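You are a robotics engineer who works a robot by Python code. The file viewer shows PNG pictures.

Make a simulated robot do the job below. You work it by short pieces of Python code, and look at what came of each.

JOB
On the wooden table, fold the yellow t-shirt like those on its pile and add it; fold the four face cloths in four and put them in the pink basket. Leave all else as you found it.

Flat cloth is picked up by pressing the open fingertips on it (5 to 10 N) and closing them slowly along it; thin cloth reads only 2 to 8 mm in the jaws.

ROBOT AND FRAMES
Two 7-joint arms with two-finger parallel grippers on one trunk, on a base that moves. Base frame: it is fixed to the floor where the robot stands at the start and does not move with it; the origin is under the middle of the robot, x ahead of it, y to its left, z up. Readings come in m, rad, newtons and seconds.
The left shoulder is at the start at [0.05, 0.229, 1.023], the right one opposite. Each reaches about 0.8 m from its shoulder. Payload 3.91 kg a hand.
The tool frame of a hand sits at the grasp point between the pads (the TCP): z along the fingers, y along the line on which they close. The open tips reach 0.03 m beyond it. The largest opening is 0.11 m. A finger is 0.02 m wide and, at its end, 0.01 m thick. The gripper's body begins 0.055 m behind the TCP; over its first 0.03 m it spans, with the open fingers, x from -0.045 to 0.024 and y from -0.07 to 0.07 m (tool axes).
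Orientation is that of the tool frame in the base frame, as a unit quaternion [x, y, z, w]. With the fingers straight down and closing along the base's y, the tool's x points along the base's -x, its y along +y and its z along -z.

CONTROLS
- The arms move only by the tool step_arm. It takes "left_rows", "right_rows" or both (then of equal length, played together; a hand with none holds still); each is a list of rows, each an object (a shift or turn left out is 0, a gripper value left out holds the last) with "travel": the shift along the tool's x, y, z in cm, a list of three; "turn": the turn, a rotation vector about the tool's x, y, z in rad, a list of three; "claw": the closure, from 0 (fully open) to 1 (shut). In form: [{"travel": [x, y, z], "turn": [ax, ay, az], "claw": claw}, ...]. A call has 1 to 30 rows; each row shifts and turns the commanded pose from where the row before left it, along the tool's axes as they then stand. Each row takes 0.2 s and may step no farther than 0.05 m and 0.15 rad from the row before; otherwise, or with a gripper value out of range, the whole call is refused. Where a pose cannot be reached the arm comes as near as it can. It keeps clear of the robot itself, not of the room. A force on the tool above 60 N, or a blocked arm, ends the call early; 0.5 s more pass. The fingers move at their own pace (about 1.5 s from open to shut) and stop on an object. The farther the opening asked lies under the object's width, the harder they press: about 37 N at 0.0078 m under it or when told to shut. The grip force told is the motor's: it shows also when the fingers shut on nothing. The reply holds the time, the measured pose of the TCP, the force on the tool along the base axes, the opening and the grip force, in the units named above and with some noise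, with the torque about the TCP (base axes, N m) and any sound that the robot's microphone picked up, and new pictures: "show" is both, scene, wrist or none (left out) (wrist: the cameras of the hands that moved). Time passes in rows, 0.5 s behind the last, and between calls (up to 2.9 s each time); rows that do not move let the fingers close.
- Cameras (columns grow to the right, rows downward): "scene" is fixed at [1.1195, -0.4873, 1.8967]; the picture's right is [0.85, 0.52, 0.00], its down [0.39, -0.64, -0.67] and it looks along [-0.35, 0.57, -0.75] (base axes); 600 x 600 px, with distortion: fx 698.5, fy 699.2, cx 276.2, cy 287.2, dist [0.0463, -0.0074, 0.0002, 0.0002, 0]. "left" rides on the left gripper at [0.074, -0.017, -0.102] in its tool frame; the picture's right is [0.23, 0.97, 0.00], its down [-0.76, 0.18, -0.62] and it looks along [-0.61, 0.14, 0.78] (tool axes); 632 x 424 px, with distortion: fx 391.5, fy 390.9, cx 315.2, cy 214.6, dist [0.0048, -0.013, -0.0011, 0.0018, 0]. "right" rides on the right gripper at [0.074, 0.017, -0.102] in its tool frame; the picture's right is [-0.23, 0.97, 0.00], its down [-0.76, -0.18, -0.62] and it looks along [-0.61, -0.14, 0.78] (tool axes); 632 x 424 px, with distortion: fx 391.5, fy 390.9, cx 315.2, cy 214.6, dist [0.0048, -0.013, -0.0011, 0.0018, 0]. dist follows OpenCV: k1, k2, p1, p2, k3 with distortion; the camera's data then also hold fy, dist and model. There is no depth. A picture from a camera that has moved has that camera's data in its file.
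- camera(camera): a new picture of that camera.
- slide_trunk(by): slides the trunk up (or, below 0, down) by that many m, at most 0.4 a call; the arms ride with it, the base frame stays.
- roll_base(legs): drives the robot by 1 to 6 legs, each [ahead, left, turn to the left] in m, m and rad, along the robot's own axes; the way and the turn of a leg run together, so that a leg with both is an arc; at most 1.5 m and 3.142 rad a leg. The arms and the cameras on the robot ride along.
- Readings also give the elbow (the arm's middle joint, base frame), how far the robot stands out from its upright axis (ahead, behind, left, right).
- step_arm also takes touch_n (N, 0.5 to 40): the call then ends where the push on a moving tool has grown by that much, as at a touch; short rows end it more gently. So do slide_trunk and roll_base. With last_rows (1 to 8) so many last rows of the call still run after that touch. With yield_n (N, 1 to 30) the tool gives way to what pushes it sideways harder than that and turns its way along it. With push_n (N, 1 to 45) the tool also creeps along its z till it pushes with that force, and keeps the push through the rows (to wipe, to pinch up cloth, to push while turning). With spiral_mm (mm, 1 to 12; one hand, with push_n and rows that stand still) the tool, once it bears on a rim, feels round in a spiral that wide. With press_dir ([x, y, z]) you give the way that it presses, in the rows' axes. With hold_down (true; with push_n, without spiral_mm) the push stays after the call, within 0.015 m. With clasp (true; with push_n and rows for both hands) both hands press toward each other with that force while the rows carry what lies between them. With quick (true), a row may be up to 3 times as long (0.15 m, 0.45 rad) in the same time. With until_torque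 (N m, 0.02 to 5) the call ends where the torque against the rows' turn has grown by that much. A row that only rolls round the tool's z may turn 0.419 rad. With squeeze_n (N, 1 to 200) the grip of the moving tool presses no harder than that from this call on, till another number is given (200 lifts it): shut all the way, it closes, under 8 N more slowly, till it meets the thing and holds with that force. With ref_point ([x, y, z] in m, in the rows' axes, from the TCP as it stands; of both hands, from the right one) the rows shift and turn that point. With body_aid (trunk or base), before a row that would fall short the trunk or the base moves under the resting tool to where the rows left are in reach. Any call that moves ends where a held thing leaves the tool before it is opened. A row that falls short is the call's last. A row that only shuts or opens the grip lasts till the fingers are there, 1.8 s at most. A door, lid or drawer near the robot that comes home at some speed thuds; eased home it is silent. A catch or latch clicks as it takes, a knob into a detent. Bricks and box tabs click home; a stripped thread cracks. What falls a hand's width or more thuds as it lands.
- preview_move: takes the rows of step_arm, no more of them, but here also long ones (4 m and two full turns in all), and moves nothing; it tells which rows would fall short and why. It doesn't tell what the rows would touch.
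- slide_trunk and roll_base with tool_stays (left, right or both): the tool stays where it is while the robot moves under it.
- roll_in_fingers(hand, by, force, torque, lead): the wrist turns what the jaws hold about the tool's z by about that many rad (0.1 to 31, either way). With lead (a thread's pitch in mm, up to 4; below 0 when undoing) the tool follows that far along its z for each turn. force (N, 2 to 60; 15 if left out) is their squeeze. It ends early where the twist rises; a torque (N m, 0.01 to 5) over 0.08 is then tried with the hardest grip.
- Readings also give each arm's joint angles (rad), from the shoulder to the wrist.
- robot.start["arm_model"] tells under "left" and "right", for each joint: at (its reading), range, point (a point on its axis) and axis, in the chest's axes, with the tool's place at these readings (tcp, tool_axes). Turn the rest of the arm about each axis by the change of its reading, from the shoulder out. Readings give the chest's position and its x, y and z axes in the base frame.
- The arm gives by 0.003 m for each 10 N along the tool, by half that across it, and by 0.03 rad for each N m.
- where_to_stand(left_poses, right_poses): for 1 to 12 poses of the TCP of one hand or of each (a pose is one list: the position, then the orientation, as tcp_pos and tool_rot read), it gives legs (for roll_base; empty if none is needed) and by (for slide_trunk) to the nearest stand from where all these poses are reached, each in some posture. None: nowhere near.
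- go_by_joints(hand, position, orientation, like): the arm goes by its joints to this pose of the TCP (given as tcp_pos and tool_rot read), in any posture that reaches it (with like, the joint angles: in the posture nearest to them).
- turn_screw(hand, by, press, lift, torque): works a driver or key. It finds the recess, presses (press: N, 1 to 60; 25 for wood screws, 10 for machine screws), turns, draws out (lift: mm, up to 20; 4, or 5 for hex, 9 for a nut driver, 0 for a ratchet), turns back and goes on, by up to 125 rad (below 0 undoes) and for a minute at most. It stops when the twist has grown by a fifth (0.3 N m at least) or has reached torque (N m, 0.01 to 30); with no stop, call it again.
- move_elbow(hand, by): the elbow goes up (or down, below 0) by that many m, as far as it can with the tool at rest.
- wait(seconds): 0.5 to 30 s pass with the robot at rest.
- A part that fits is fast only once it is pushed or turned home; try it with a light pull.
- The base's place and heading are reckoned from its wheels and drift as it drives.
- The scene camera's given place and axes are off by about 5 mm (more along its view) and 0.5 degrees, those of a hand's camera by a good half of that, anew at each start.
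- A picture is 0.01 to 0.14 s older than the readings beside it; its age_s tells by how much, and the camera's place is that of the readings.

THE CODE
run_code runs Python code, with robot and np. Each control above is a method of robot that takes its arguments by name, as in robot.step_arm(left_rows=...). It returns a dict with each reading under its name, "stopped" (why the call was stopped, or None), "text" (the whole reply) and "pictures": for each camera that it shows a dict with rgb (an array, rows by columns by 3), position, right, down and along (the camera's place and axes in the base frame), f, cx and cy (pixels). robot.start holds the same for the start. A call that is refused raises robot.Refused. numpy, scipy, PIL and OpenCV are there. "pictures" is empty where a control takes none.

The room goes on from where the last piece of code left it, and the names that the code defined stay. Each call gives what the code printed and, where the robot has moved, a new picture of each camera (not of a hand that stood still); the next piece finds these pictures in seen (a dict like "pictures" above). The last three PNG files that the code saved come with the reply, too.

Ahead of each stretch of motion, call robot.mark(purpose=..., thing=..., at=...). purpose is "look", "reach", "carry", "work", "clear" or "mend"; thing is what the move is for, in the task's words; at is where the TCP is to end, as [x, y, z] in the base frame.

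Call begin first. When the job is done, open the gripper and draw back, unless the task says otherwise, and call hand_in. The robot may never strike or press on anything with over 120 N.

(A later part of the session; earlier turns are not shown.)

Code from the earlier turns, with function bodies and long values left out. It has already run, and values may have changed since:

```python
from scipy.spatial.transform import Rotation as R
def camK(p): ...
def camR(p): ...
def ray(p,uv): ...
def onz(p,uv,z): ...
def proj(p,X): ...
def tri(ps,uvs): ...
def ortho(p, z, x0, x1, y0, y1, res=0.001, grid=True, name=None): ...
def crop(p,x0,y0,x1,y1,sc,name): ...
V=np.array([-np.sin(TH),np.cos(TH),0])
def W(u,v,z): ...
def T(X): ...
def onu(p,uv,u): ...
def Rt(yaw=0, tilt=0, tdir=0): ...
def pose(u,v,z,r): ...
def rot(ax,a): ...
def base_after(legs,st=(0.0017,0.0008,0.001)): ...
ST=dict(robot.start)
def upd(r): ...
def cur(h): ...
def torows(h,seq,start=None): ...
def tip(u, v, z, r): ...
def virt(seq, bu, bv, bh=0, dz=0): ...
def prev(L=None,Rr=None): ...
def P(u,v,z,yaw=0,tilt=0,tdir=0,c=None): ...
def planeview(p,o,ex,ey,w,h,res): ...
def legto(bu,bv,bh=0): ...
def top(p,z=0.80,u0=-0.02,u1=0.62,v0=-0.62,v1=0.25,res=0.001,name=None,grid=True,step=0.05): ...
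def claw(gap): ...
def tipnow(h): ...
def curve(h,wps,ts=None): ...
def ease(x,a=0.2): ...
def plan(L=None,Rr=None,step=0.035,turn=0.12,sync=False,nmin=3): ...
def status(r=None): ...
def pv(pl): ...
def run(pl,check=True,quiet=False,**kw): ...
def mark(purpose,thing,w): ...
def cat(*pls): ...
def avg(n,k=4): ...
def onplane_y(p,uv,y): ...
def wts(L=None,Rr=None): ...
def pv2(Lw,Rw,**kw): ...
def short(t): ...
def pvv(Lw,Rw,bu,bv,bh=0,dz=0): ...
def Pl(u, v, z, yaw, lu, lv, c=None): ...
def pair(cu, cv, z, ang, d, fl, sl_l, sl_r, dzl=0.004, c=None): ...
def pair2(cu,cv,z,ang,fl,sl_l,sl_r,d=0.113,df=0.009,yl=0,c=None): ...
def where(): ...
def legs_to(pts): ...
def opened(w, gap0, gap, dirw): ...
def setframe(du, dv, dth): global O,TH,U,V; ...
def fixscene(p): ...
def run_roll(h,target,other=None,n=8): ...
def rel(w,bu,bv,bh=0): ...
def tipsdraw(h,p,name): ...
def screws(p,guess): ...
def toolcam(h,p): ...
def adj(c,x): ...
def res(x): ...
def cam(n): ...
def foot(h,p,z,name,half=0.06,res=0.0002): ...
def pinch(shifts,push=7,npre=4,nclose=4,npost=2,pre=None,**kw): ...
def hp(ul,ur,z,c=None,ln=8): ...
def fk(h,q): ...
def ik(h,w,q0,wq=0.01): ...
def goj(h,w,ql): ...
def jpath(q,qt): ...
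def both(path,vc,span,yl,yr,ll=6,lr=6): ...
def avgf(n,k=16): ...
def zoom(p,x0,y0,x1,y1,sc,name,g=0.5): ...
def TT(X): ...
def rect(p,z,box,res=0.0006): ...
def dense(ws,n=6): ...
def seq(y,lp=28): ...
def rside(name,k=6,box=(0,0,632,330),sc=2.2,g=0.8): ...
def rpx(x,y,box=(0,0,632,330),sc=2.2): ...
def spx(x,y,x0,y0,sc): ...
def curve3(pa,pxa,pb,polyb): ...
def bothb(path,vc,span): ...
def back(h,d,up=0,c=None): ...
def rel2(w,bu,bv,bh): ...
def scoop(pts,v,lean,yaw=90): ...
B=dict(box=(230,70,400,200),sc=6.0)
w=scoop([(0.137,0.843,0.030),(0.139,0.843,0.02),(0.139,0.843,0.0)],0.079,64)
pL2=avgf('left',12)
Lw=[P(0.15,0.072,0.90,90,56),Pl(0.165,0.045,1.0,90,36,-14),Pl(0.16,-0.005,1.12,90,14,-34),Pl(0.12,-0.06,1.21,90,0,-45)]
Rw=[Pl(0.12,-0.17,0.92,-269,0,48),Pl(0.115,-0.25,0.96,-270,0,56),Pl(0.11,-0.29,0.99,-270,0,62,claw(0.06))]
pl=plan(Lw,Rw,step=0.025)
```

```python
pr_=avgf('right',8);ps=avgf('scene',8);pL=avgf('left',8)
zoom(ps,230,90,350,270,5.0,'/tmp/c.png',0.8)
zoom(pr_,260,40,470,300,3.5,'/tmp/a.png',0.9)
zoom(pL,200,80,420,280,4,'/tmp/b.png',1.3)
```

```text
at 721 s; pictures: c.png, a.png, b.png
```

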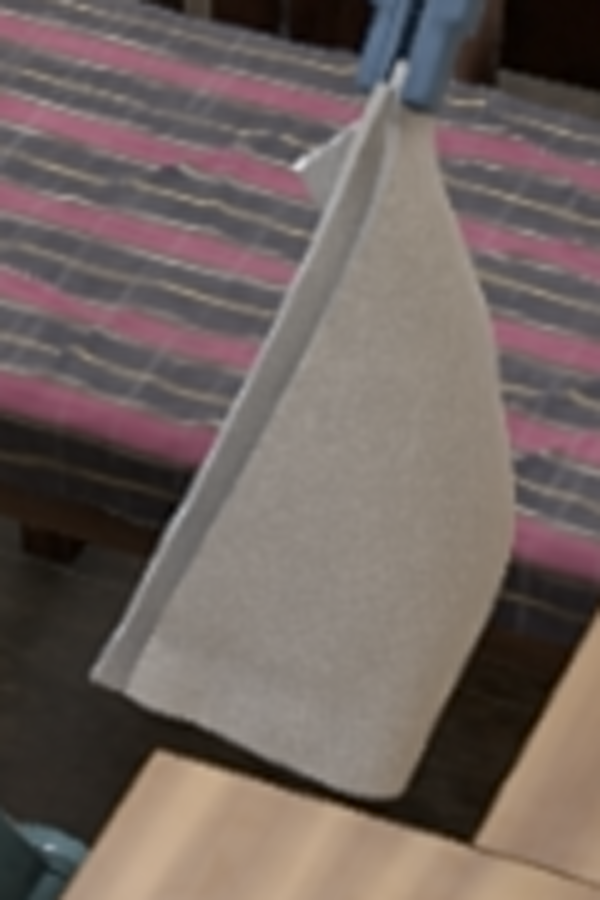

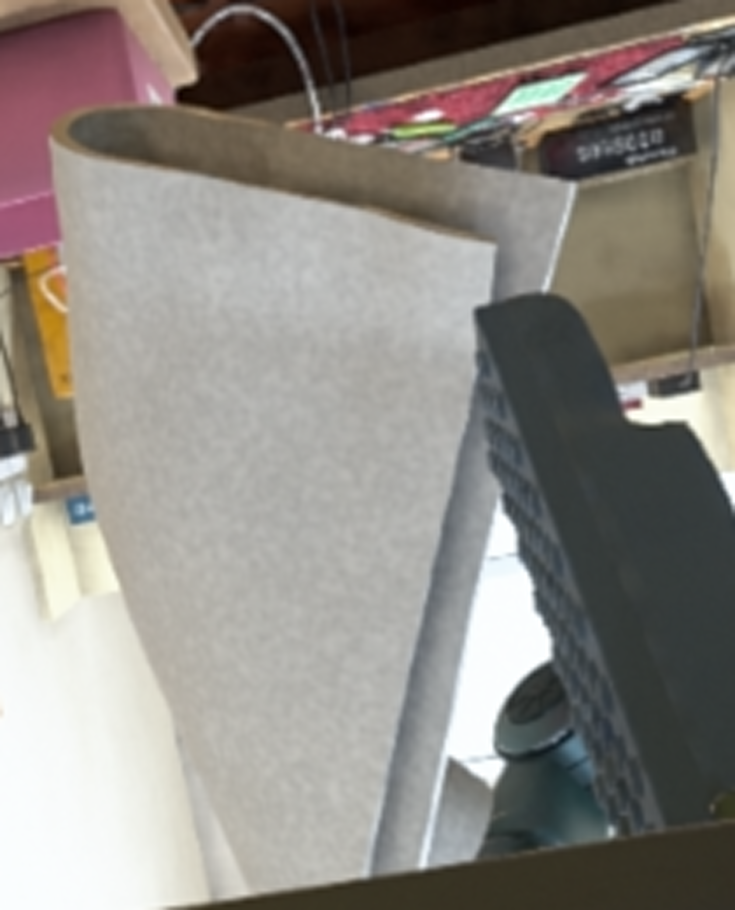

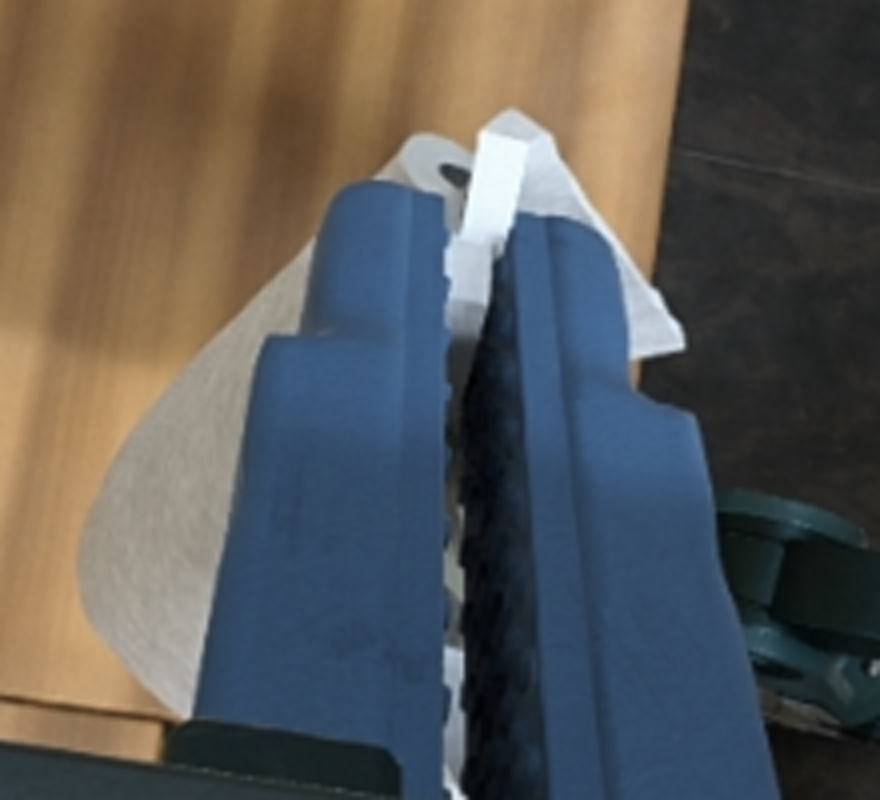

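```python
S=lambda x,y:spx(x,y,230,90,5.0);Rr_=lambda x,y:spx(x,y,260,40,3.5)
for k,(a,b) in {'L4':((123,693),(495,243)),'L3':((90,680),(576,183)),'crease':((398,797),(52,140))}.items():
    X,e=tri([ps,pr_],[S(*a),Rr_(*b)]);print(k,TT(X),e)
print('L4 open edge');_=curve3(pr_,[Rr_(*b) for b in [(478,340),(445,530),(405,720),(372,860)]],ps,[S(*a) for a in [(123,693),(150,630),(240,460),(330,290),(385,170),(398,110)]])
print('L3 open edge');_=curve3(pr_,[Rr_(*b) for b in [(546,285),(492,520),(425,860)]],ps,[S(*a) for a in [(90,680),(180,515),(270,340),(345,160),(380,90)]])
print('L4 end edge');_=curve3(pr_,[Rr_(*b) for b in [(400,220),(250,187),(100,165)]],ps,[S(*a) for a in [(123,693),(190,722),(280,770),(350,797),(398,797)]])
print('L3 by left',tri([pL,pr_],[spx(685,350,200,80,4),Rr_(576,183)])[1],TT(tri([pL,pr_],[spx(685,350,200,80,4),Rr_(576,183)])[0]))
```

```text
L4 [ 0.0523 -0.1349  0.9699] [array([2.3, 1.2]), array([6.4, 0.8])]
L3 [ 0.0322 -0.1237  0.9603] [array([2. , 0.9]), array([5.5, 0.4])]
crease [ 0.1507 -0.0984  0.9197] [array([1. , 1.1]), array([3.1, 1.2])]
L4 open edge
[0.039  0.0951 0.9928] 5.5
[0.0677 0.0276 1.0525] 5.9
[ 0.0923 -0.034   1.0998] 8.5
[ 0.1082 -0.0689  1.13  ] 11.2
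L3 open edge
[0.0131 0.103  0.9769] 0.0
[ 0.055  -0.0042  1.0474] 4.6
[ 0.0943 -0.0938  1.1223] 8.7
L4 end edge
[ 0.0755 -0.1279  0.9584] 0.0
[ 0.1066 -0.1229  0.9433] 0.5
[ 0.1415 -0.1085  0.9283] 0.1
L3 by left [array([-3.3,  0.1]), array([4.7, 0.3])] [ 0.0336 -0.1284  0.9604]
at 721 s; pictures: none, as the robot has not moved
```

```python
Lw=[P(0.10,-0.052,1.21,125,45,-55),P(0.085,-0.045,1.21,160,45,-20)]
Rw=[Pl(0.125,-0.225,1.01,-272,0,62,claw(0.045))]
pl=plan(Lw,Rw,step=0.02,turn=0.08)
print(len(pl['left']),pv(pl))
if 'every row' in pv(pl):
    mark('mend','white face cloth',Rw[-1])
    run(pl)
```

```text
20 every row is in reach
left tip [ 0.0851 -0.0456  1.2104] F [-0.5, 0.2, -0.2] gap 0.0043 grip 37.5 q [2.65, 0.25, -1.78, 1.72, -1.25, 1.22, 1.2] elb [-0.12  0.3   1.35]
right tip [ 0.1244 -0.2251  1.0093] F [0.0, -0.6, 1.2] gap 0.0466 grip 0.0 q [1.08, 1.0, -0.75, 1.47, -0.85, 1.55, 2.03] elb [-0.15 -0.47  1.01]
t 725.7 stopped: None
  > left joints allow a turn about the tool's z of: [4.189, -1.92]
  > right joints allow a turn about the tool's z of: [1.047, -5.236]
  > stops so far: 1
at 726 s; pictures: scene, right, left
```

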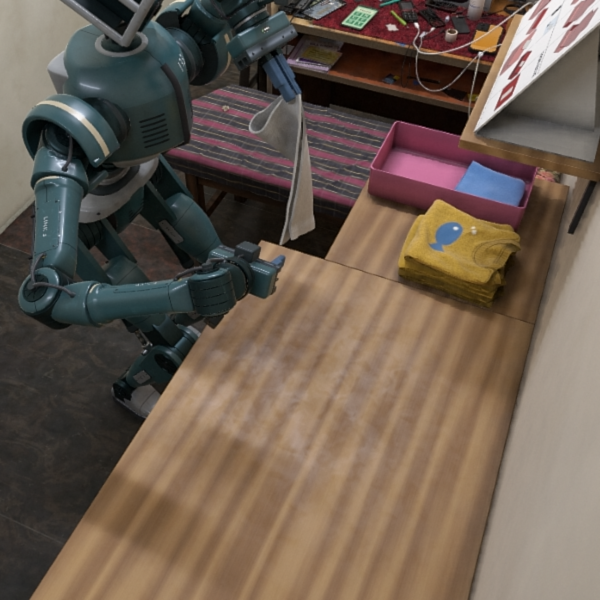

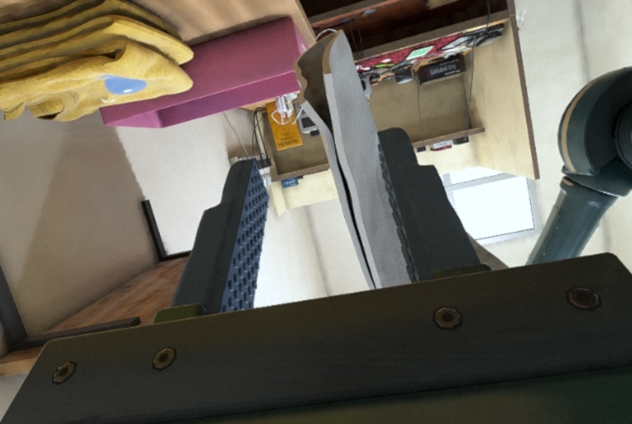

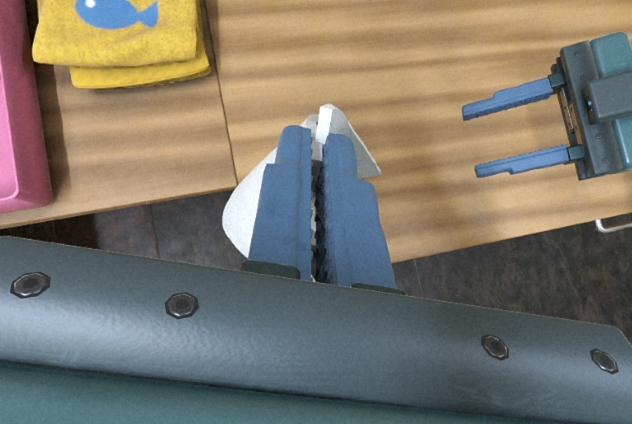

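```python
pr_=avgf('right',8);ps=avgf('scene',8);pL=avgf('left',8)
zoom(ps,200,70,380,300,4.0,'/tmp/c.png',0.8)
zoom(pr_,200,0,480,300,3.0,'/tmp/a.png',0.9)
```

```text
at 726 s; pictures: c.png, a.png
```

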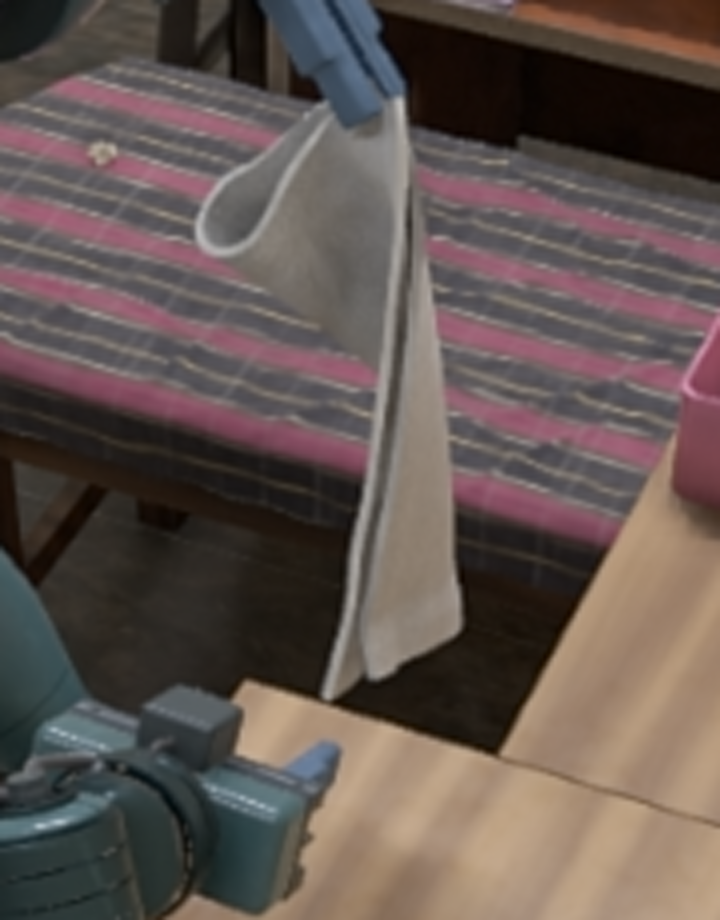

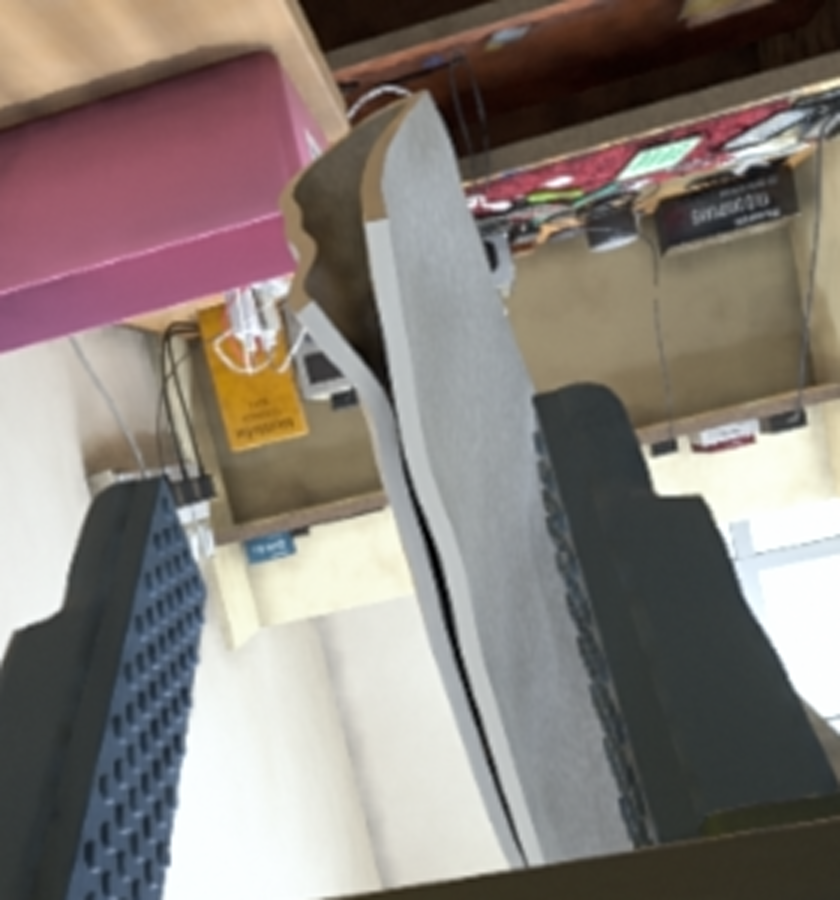

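```python
S=lambda x,y:spx(x,y,200,70,4.0);Rr_=lambda x,y:spx(x,y,200,0,3.0)
for k,(a,b) in {'L4':((371,679),(303,307)),'L3':((327,697),(375,220)),'crease':((462,625),(420,95))}.items():
    X,e=tri([ps,pr_],[S(*a),Rr_(*b)]);print(k,TT(X),e)
X,e=tri([pL,pr_],[np.array([381,174.5]),Rr_(375,220)]);print('L3 by left',TT(X),e)
zoom(pL,320,90,520,220,4.5,'/tmp/b.png',1.0)
print(np.round(proj(ps,W(*tipnow('right')))[0],1))
foot_=[TT(cur('right')[0]+cur('right')[1].apply([x,y,0.03])) for x in(-0.01,0.01) for y in(-0.024,0.024)];print(foot_)
for f in foot_: print(np.round((proj(ps,W(*f))[0]-[200,70])*4),np.round((proj(pL,W(*f))[0]-[320,90])*4.5))
```

```text
L4 [ 0.1324 -0.1396  0.9746] [array([1.7, 1.6]), array([6.9, 1.9])]
L3 [ 0.1139 -0.1485  0.9636] [array([1.8, 1.5]), array([7.3, 1.8])]
crease [ 0.1142 -0.0046  0.9008] [array([-4.8, -3.7]), array([-13.9,  -2.6])]
L3 by left [ 0.1123 -0.1607  0.963 ] [array([-0.5, -4.5]), array([ 8.3, -3.8])]
[271.7 256.7]
[array([ 0.1487, -0.2206,  1.0174]), array([ 0.1008, -0.2202,  1.019 ]), array([ 0.1481, -0.2299,  0.9997]), array([ 0.1001, -0.2296,  1.0013])]
[341. 743.] [589.  98.]
[243. 709.] [637. 317.]
[331. 785.] [589. 124.]
[233. 750.] [635. 332.]
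at 726 s; pictures: b.png
```

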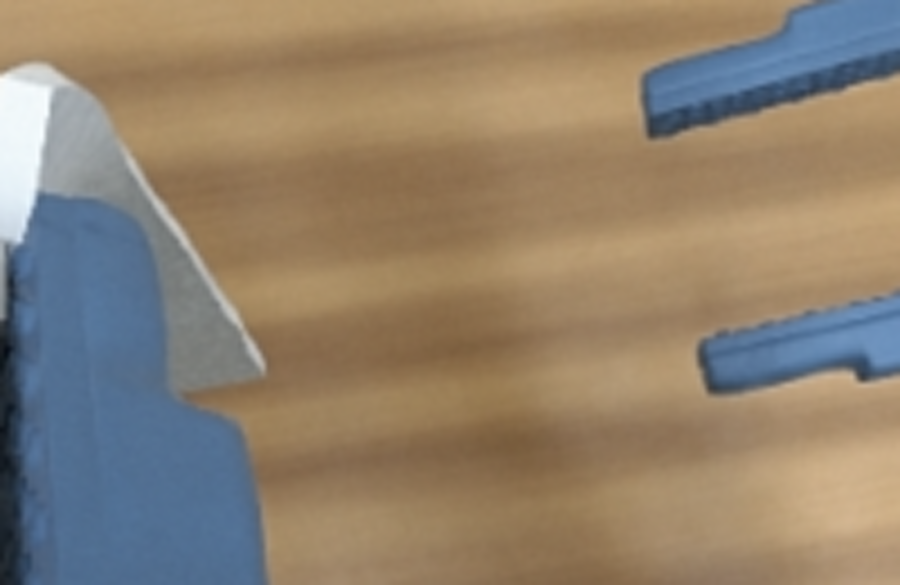

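```python
Rw=[Pl(0.121,-0.16,0.993,-271,0,62,claw(0.048)),Pl(0.120,-0.114,0.973,-270,0,62,claw(0.044))]
mark('mend','white face cloth',Rw[-1])
run(plan(None,Rw,step=0.02))
pr_=avgf('right',8);ps=avgf('scene',8)
zoom(ps,240,180,340,290,7.0,'/tmp/c.png',0.8)
zoom(pr_,200,40,480,300,3.0,'/tmp/a.png',0.7)
```

```text
left tip [ 0.085  -0.0455  1.2099] F [-0.4, 0.1, 0.0] gap 0.0043 grip 37.0 q [2.65, 0.25, -1.78, 1.72, -1.25, 1.22, 1.2] elb [-0.12  0.3   1.35]
right tip [ 0.121  -0.1137  0.9728] F [-0.4, -0.7, 1.2] gap 0.0435 grip 0.1 q [1.02, 0.88, -0.83, 1.7, -1.0, 1.26, 2.15] elb [-0.13 -0.45  0.99]
t 728.5 stopped: None
  > right joints allow a turn about the tool's z of: [0.873, -5.236]
  > stops so far: 1
at 729 s; pictures: scene, right, c.png, a.png
```

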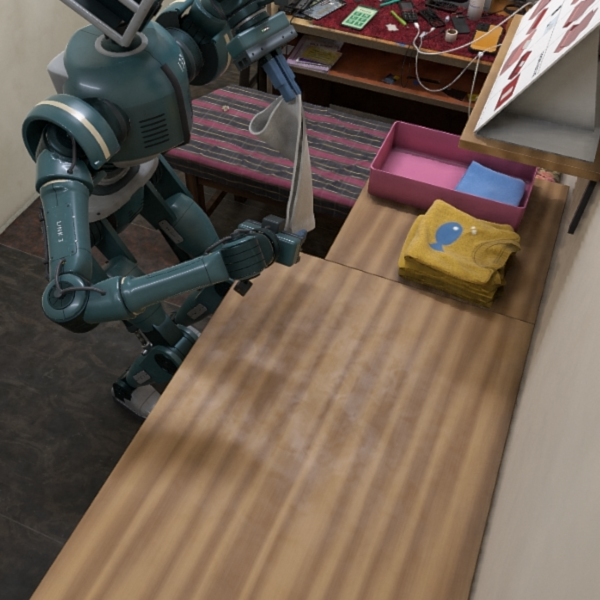

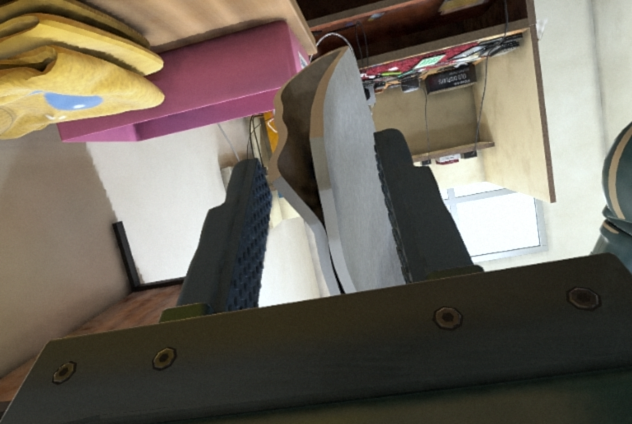

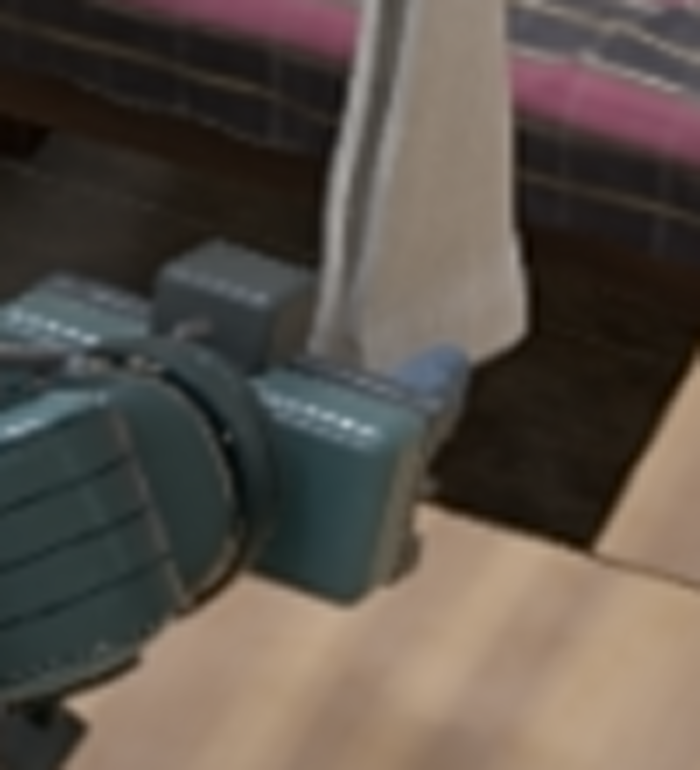

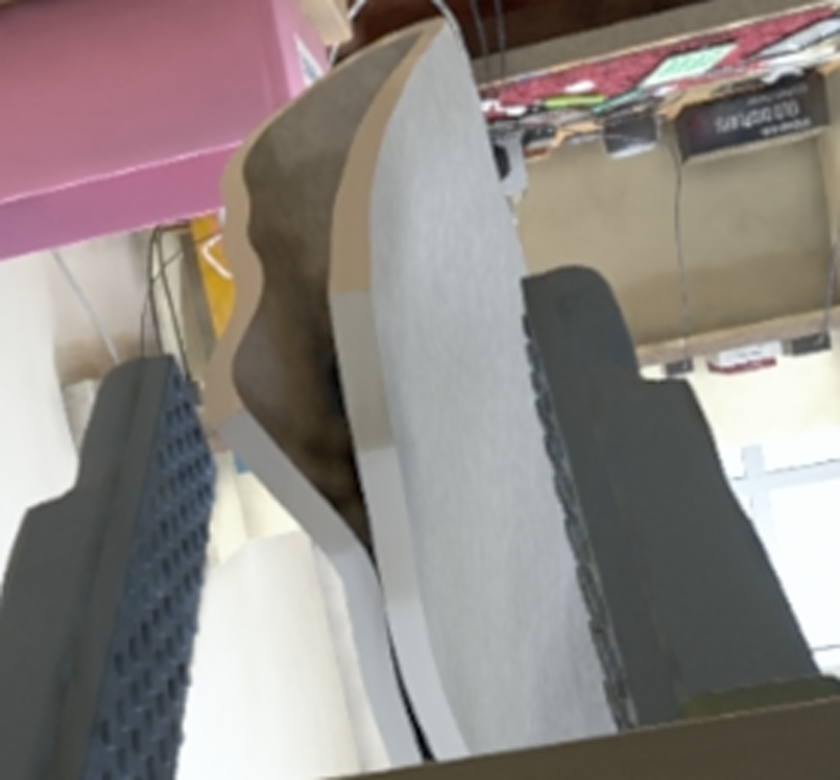

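```python
p,r=cur('right');tp=p+r.apply([0,0,0.03])
for k,X,px in [('L4',(0.1324,-0.1396,0.9746),(230,420)),('L3',(0.1139,-0.1485,0.9636),(350,292))]:
    print(k,(proj(pr_,W(*X))[0]-[200,40])*3,px,r.inv().apply(W(*X)-tp).round(4))
    d=ray(pr_,spx(*px,200,40,3))[0];o=np.array(pr_['position']);t=(W(*X)-o)@d;print('   on ray',r.inv().apply(o+d*t-tp).round(4))
```

```text
L4 [245.34134379 434.86084958] (230, 420) [ 0.0106 -0.0116 -0.0236]
   on ray [ 0.0126 -0.013  -0.0228]
L3 [375.28718734 304.96379955] (350, 292) [ 0.0246  0.0068 -0.0263]
   on ray [ 0.0265  0.0045 -0.0257]
at 729 s; pictures: none, as the robot has not moved
```

```python
vl,vr=-0.035,-0.262
def st(u,z,lu=0,sp=0): return Pl(u,vl,z+0.008,90,lu,-64),Pl(u,vr-sp,z,-270,lu,8)
Lw=[P(0.11,-0.04,1.165,135,50,-45),P(0.16,-0.035,1.09,105,58,-75),st(0.215,1.0)[0]]
Rw=[Pl(0.145,-0.175,0.972,-270,0,46),Pl(0.18,-0.235,0.982,-270,0,26),st(0.215,1.0)[1]]
for a,b in zip(Lw,Rw):
    print(np.linalg.norm((a[0]+a[1].apply([0,0,.03]))-(b[0]+b[1].apply([0,0,.03]))).round(3))
pl=plan(Lw,Rw,step=0.02,turn=0.1,sync=True);print(len(pl['left']),pv(pl))
print([round(float(np.linalg.norm((a[0]+a[1].apply([0,0,.03]))-(b[0]+b[1].apply([0,0,.03])))),3) for a,b in zip(pl['left'],pl['right'])])
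path=[(0.225,0.945),(0.195,0.905),(0.14,0.862),(0.085,0.826)]
L2_=[st(*p)[0] for p in path];R2_=[st(*p)[1] for p in path]
print(prev(Lw+L2_,Rw+R2_))
print(prev(Lw+L2_+[P(0.12,-0.14,0.90,0),P(0.12,-0.14,0.80,0)],None))
```

```text
0.238
0.228
0.227
23 every row is in reach
[0.249, 0.248, 0.247, 0.246, 0.244, 0.242, 0.24, 0.238, 0.237, 0.235, 0.234, 0.232, 0.231, 0.23, 0.229, 0.227, 0.226, 0.225, 0.225, 0.225, 0.226, 0.227, 0.227]
every row is in reach
left hand would fall short: row 9 (row 9: the arm would meet the other arm; short by 0.088 m and 0.0 rad; the last pose is in reach with the trunk moved by -0.1 m; with body_aid the robot looks for a place from which the rows are in reach)
at 729 s; pictures: scene
```

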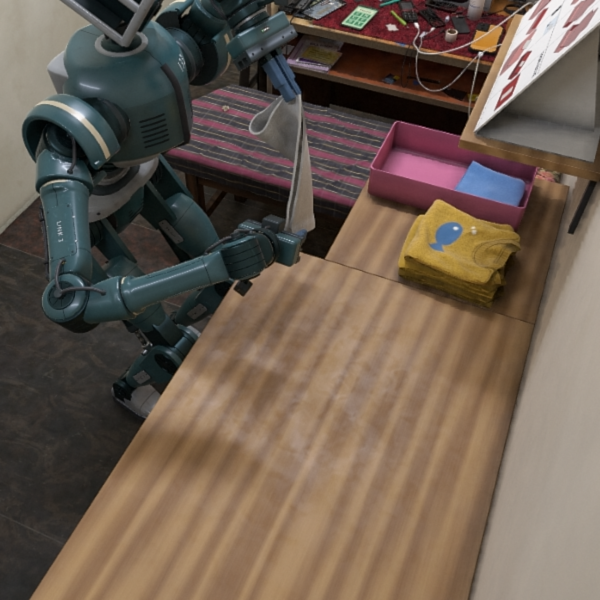

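```python
p,r=cur('right')
mark('mend','white face cloth',(p,r))
run({'right':[(p,r,claw(0.025)),(p,r,claw(0.012)),(p,r,1.0),(p,r,1.0),(p,r,1.0),(p,r,1.0)]},check=False,squeeze_n=30)
if 0.003<ST['right_finger_gap']<0.008:
    mark('mend','white face cloth',Lw[-1])
    run(plan(Lw,Rw,step=0.02,turn=0.1,sync=True))
```

```text
left tip [ 0.085  -0.0455  1.2099] F [-0.5, 0.4, -0.1] gap 0.0043 grip 37.3 q [2.65, 0.25, -1.78, 1.72, -1.25, 1.22, 1.2] elb [-0.12  0.3   1.35]
right tip [ 0.121  -0.1136  0.9726] F [-0.3, -0.7, 1.3] gap 0.0051 grip 33.3 q [1.02, 0.88, -0.83, 1.7, -1.0, 1.26, 2.15] elb [-0.13 -0.45  0.99]
t 731.1 stopped: None
  > right joints allow a turn about the tool's z of: [0.873, -5.236]
  > stops so far: 1
left tip [ 0.2152 -0.0357  1.0083] F [-0.3, 0.0, 0.4] gap 0.0043 grip 37.2 q [1.5, 0.56, -1.4, 1.39, -0.83, 0.87, -0.95] elb [0.01 0.38 1.07]
right tip [ 0.2154 -0.2619  1.0003] F [0.3, -0.2, 0.1] gap 0.0051 grip 32.5 q [1.68, 0.63, -1.31, 1.11, -1.5, 1.84, 2.02] elb [-0.05 -0.39  1.12]
t 736.2 stopped: None
  > left joints allow a turn about the tool's z of: [2.094, -4.887]
  > right joints allow a turn about the tool's z of: [0.873, -4.887]
  > stops so far: 1
at 736 s; pictures: scene, right, left
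```

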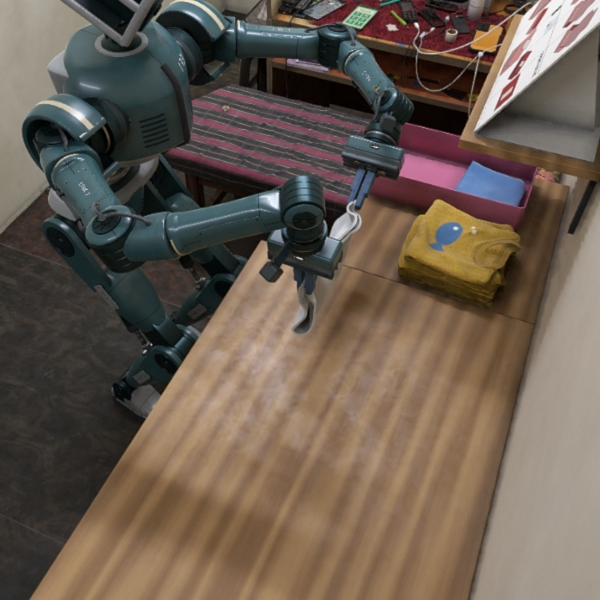

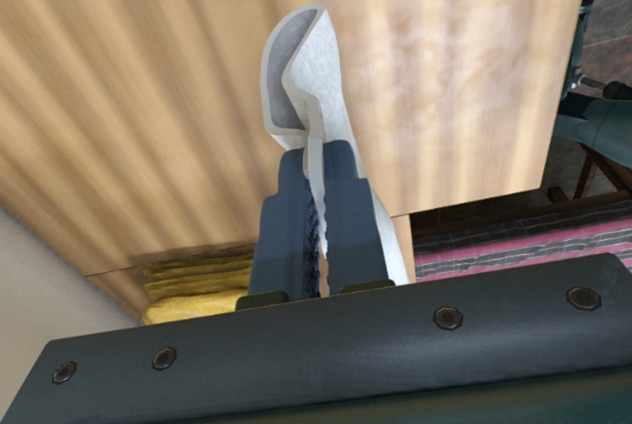

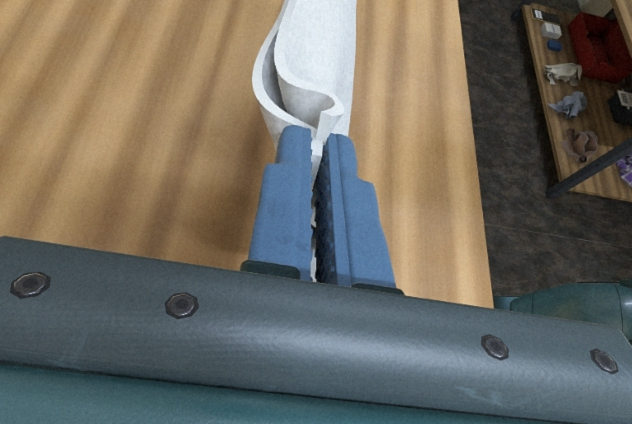

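```python
pr_=avgf('right',8);ps=avgf('scene',8);pL=avgf('left',8)
zoom(ps,230,140,430,340,4.5,'/tmp/c.png',0.8)
zoom(pr_,100,0,560,300,2.0,'/tmp/a.png',0.9)
zoom(pL,100,0,560,300,2.0,'/tmp/b.png',0.9)
```

```text
at 737 s; pictures: c.png, a.png, b.png
```

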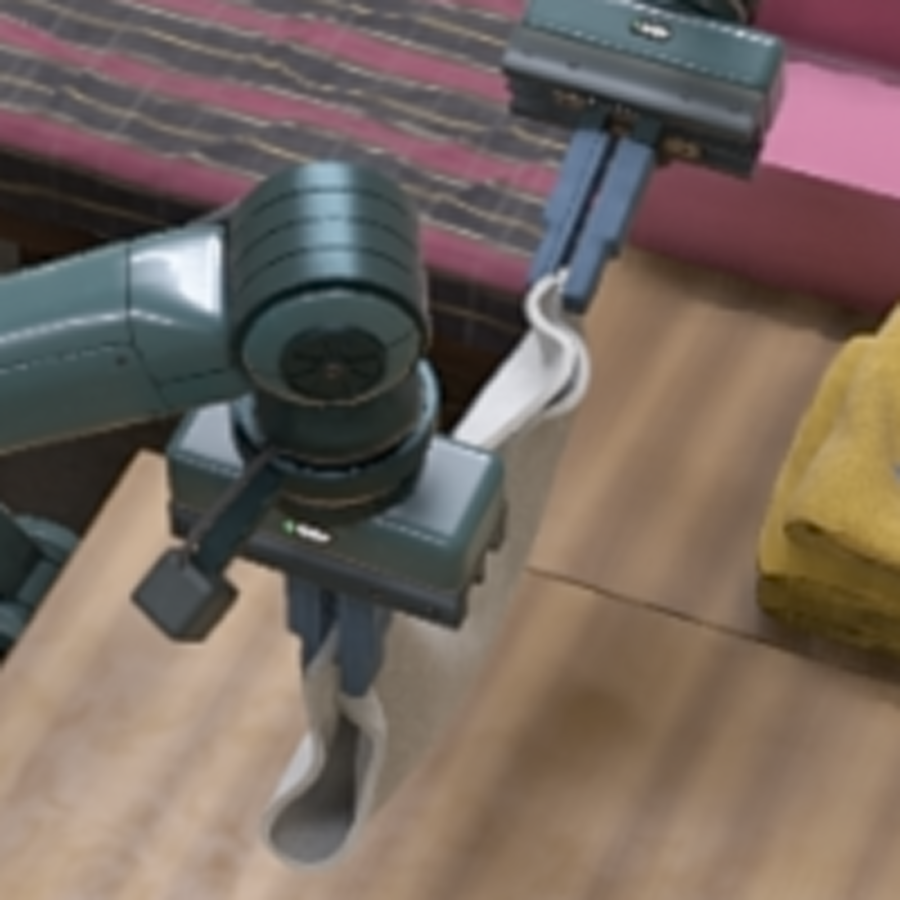

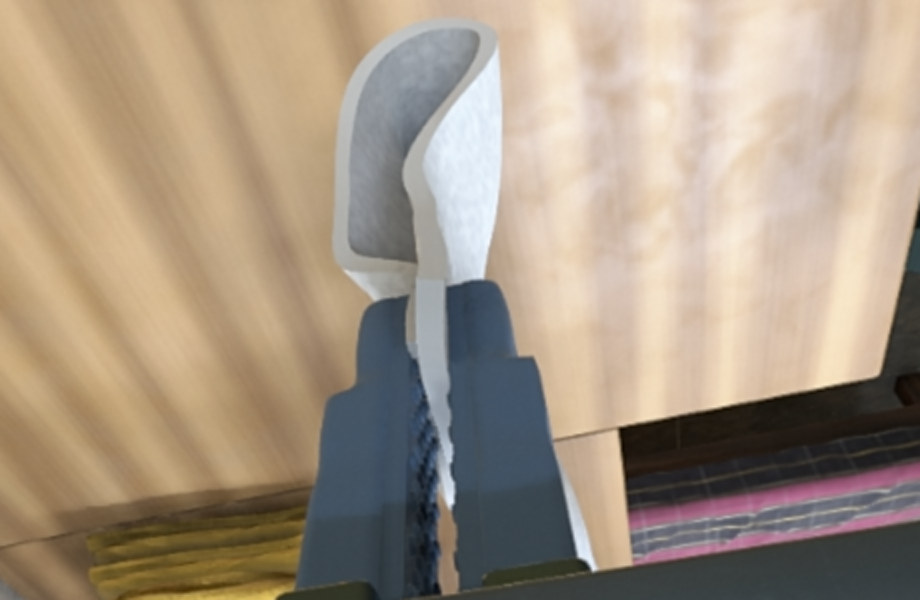

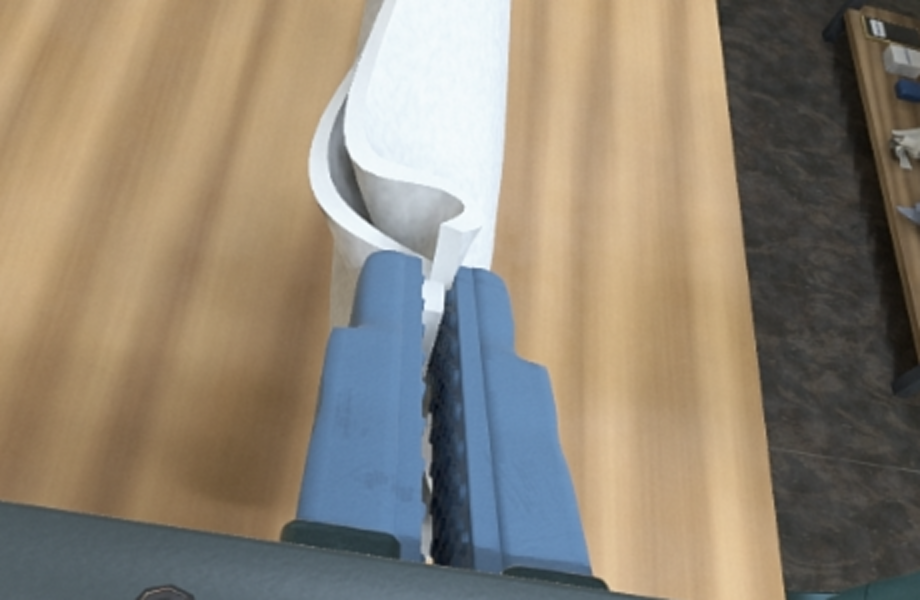

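```python
def st(u,z,lv=-72,sp=0.241): return Pl(u,vl,z+0.008,90,0,lv),Pl(u,vl-sp,z,-270,0,8)
path=[(0.228,0.95,-70,0.239),(0.20,0.908),(0.145,0.866),(0.088,0.828)]
L2_=[st(*p)[0] for p in path];R2_=[st(*p)[1] for p in path]
pl=plan(L2_,R2_,step=0.02,sync=True);print(len(pl['left']),pv(pl))
mark('mend','white face cloth',L2_[-1])
run(pl)
pr_=avgf('right',8);ps=avgf('scene',8);pL=avgf('left',8)
zoom(ps,200,200,400,400,4.5,'/tmp/c.png',0.8)
zoom(pr_,50,0,510,300,2.0,'/tmp/a.png',0.9)
zoom(pL,50,0,510,300,2.0,'/tmp/b.png',0.9)
```

```text
17 every row is in reach
left tip [ 0.088  -0.0341  0.8358] F [-0.1, -1.2, 0.6] gap 0.0043 grip 36.8 q [0.98, 0.74, -1.4, 1.8, -0.92, 0.48, -1.24] elb [-0.06  0.43  0.95]
right tip [ 0.0887 -0.2761  0.8288] F [0.0, 1.3, 0.3] gap 0.0051 grip 32.9 q [1.3, 1.08, -1.36, 1.83, -1.59, 1.49, 2.24] elb [-0.16 -0.48  1.05]
t 741.1 stopped: None
  > left joints allow a turn about the tool's z of: [1.92, -5.76]
  > right joints allow a turn about the tool's z of: [0.698, -5.236]
  > stops so far: 1
at 741 s; pictures: scene, right, left, c.png, a.png, b.png
```

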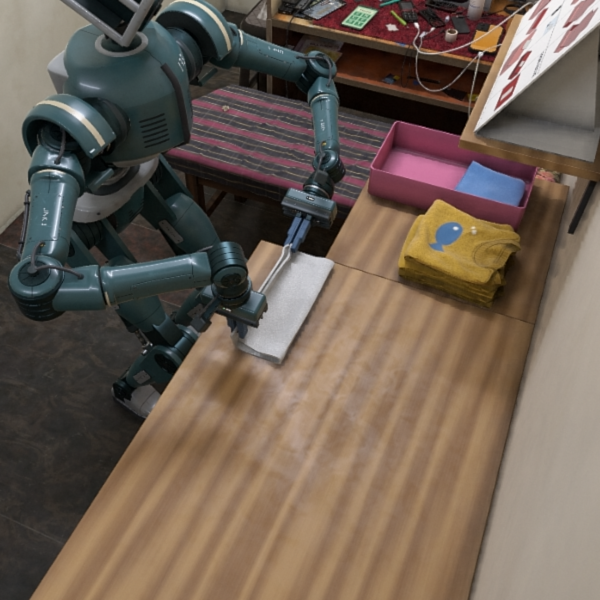

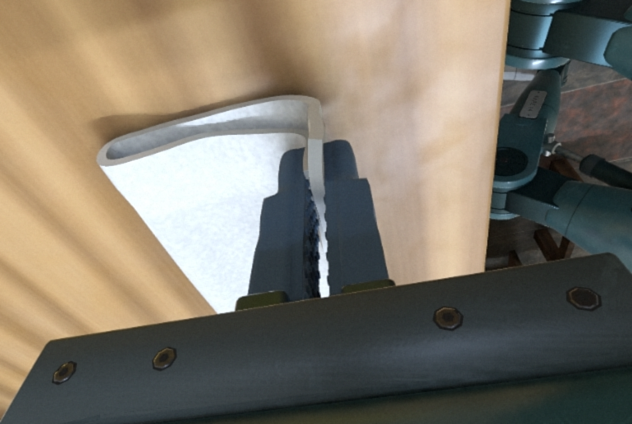

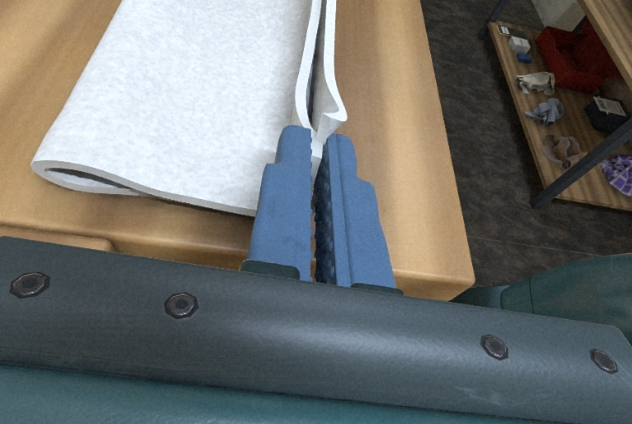

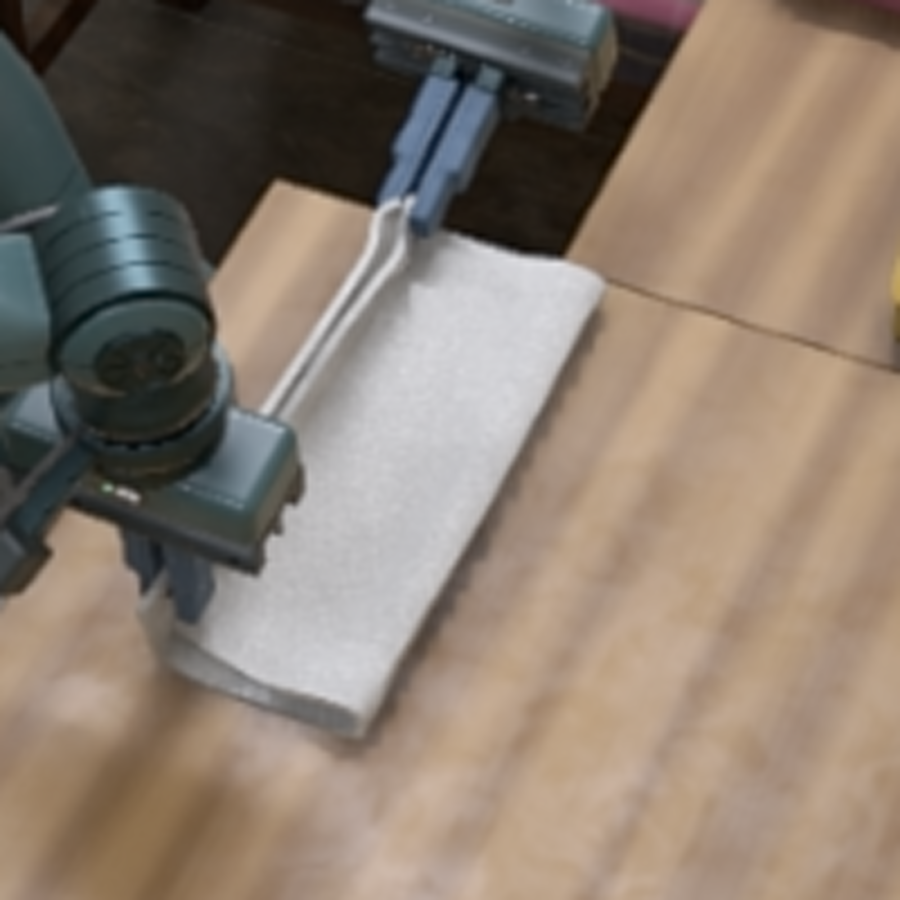

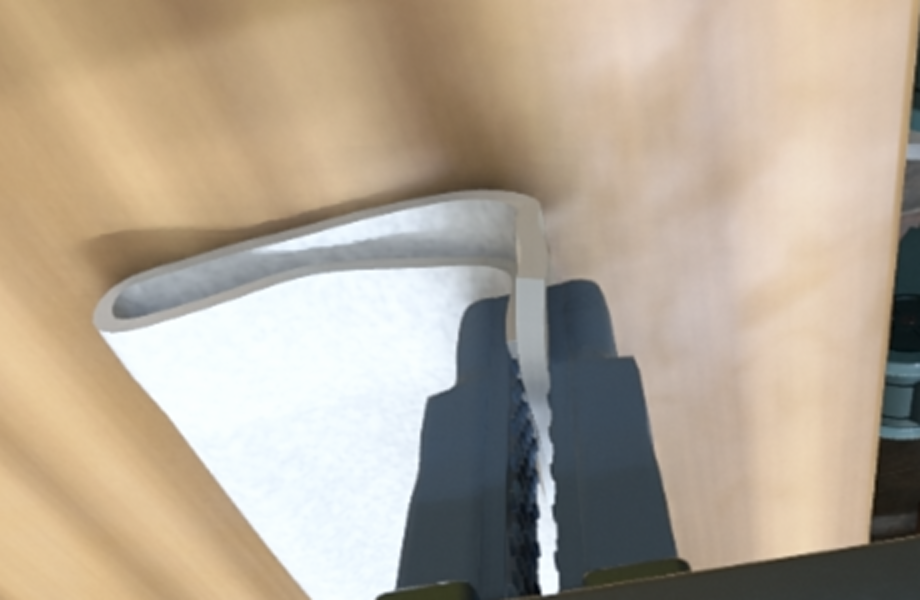

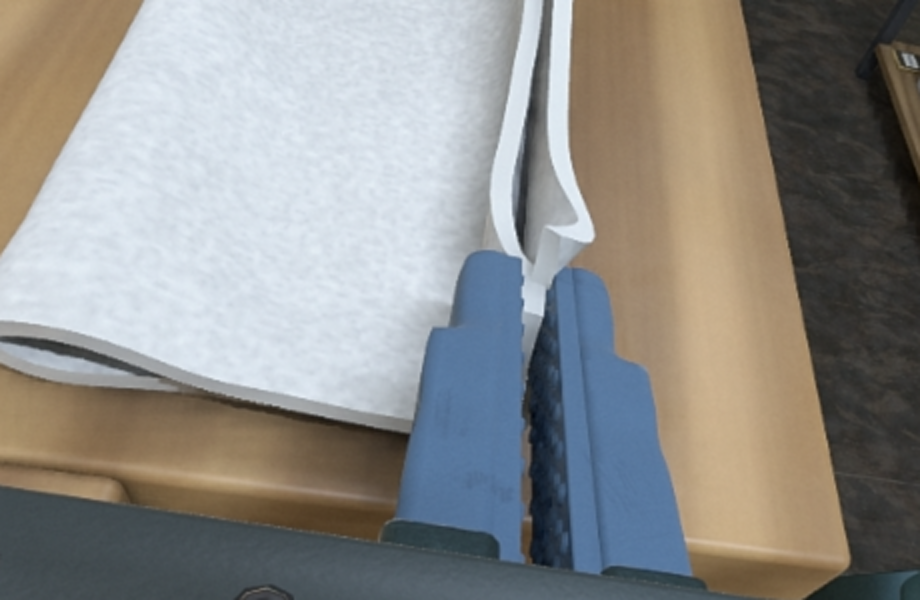

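```python
def roll_v(w,deg,u,z,c=None):
    r=R.from_rotvec(-V*np.radians(deg))*w[1];t=T(w[0]+w[1].apply([0,0,0.03]));return (tip(u,t[1],z,r),r,c)
Ln,Rn=st(0.088,0.828,-72,0.239)
Lw=[roll_v(Ln,35,0.064,0.828)];Rw=[roll_v(Rn,35,0.066,0.822)]
pl=plan(Lw,Rw,step=0.012,turn=0.1)
for h in pl:
    p,r,_=pl[h][-1];pl[h]+=[(p,r,claw(0.014)),(p,r,claw(0.02)),(p,r,claw(0.02))]
    pl[h]+=[(p-r.apply([0,0,d])+np.array([0,0,d*0.15]),r,claw(0.02)) for d in(0.008,0.02,0.036,0.05)]
print(len(pl['left']),pv(pl))
mark('mend','white face cloth',pl['left'][-1])
run(pl)
pr_=avgf('right',8);ps=avgf('scene',8);pL=avgf('left',8)
zoom(ps,200,200,400,400,4.5,'/tmp/c.png',0.8)
```

```text
15 every row is in reach
left tip [0.0548 0.0134 0.8486] F [-0.4, 0.5, 0.4] gap 0.0203 grip 0.1 q [0.8, 0.97, -1.32, 2.1, -1.13, 0.25, -1.69] elb [-0.12  0.49  0.96]
right tip [ 0.0377 -0.2808  0.8703] F [0.4, -1.2, 0.8] gap 0.0202 grip 0.0 q [1.16, 1.58, -1.32, 2.46, -2.09, 0.96, 2.49] elb [-0.3  -0.52  1.08]
t 749.5 stopped: None
  > left joints allow a turn about the tool's z of: [1.396, -6.283]
  > right joints allow a turn about the tool's z of: [0.524, -5.411]
  > stops so far: 1
at 749 s; pictures: scene, right, left, c.png
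```

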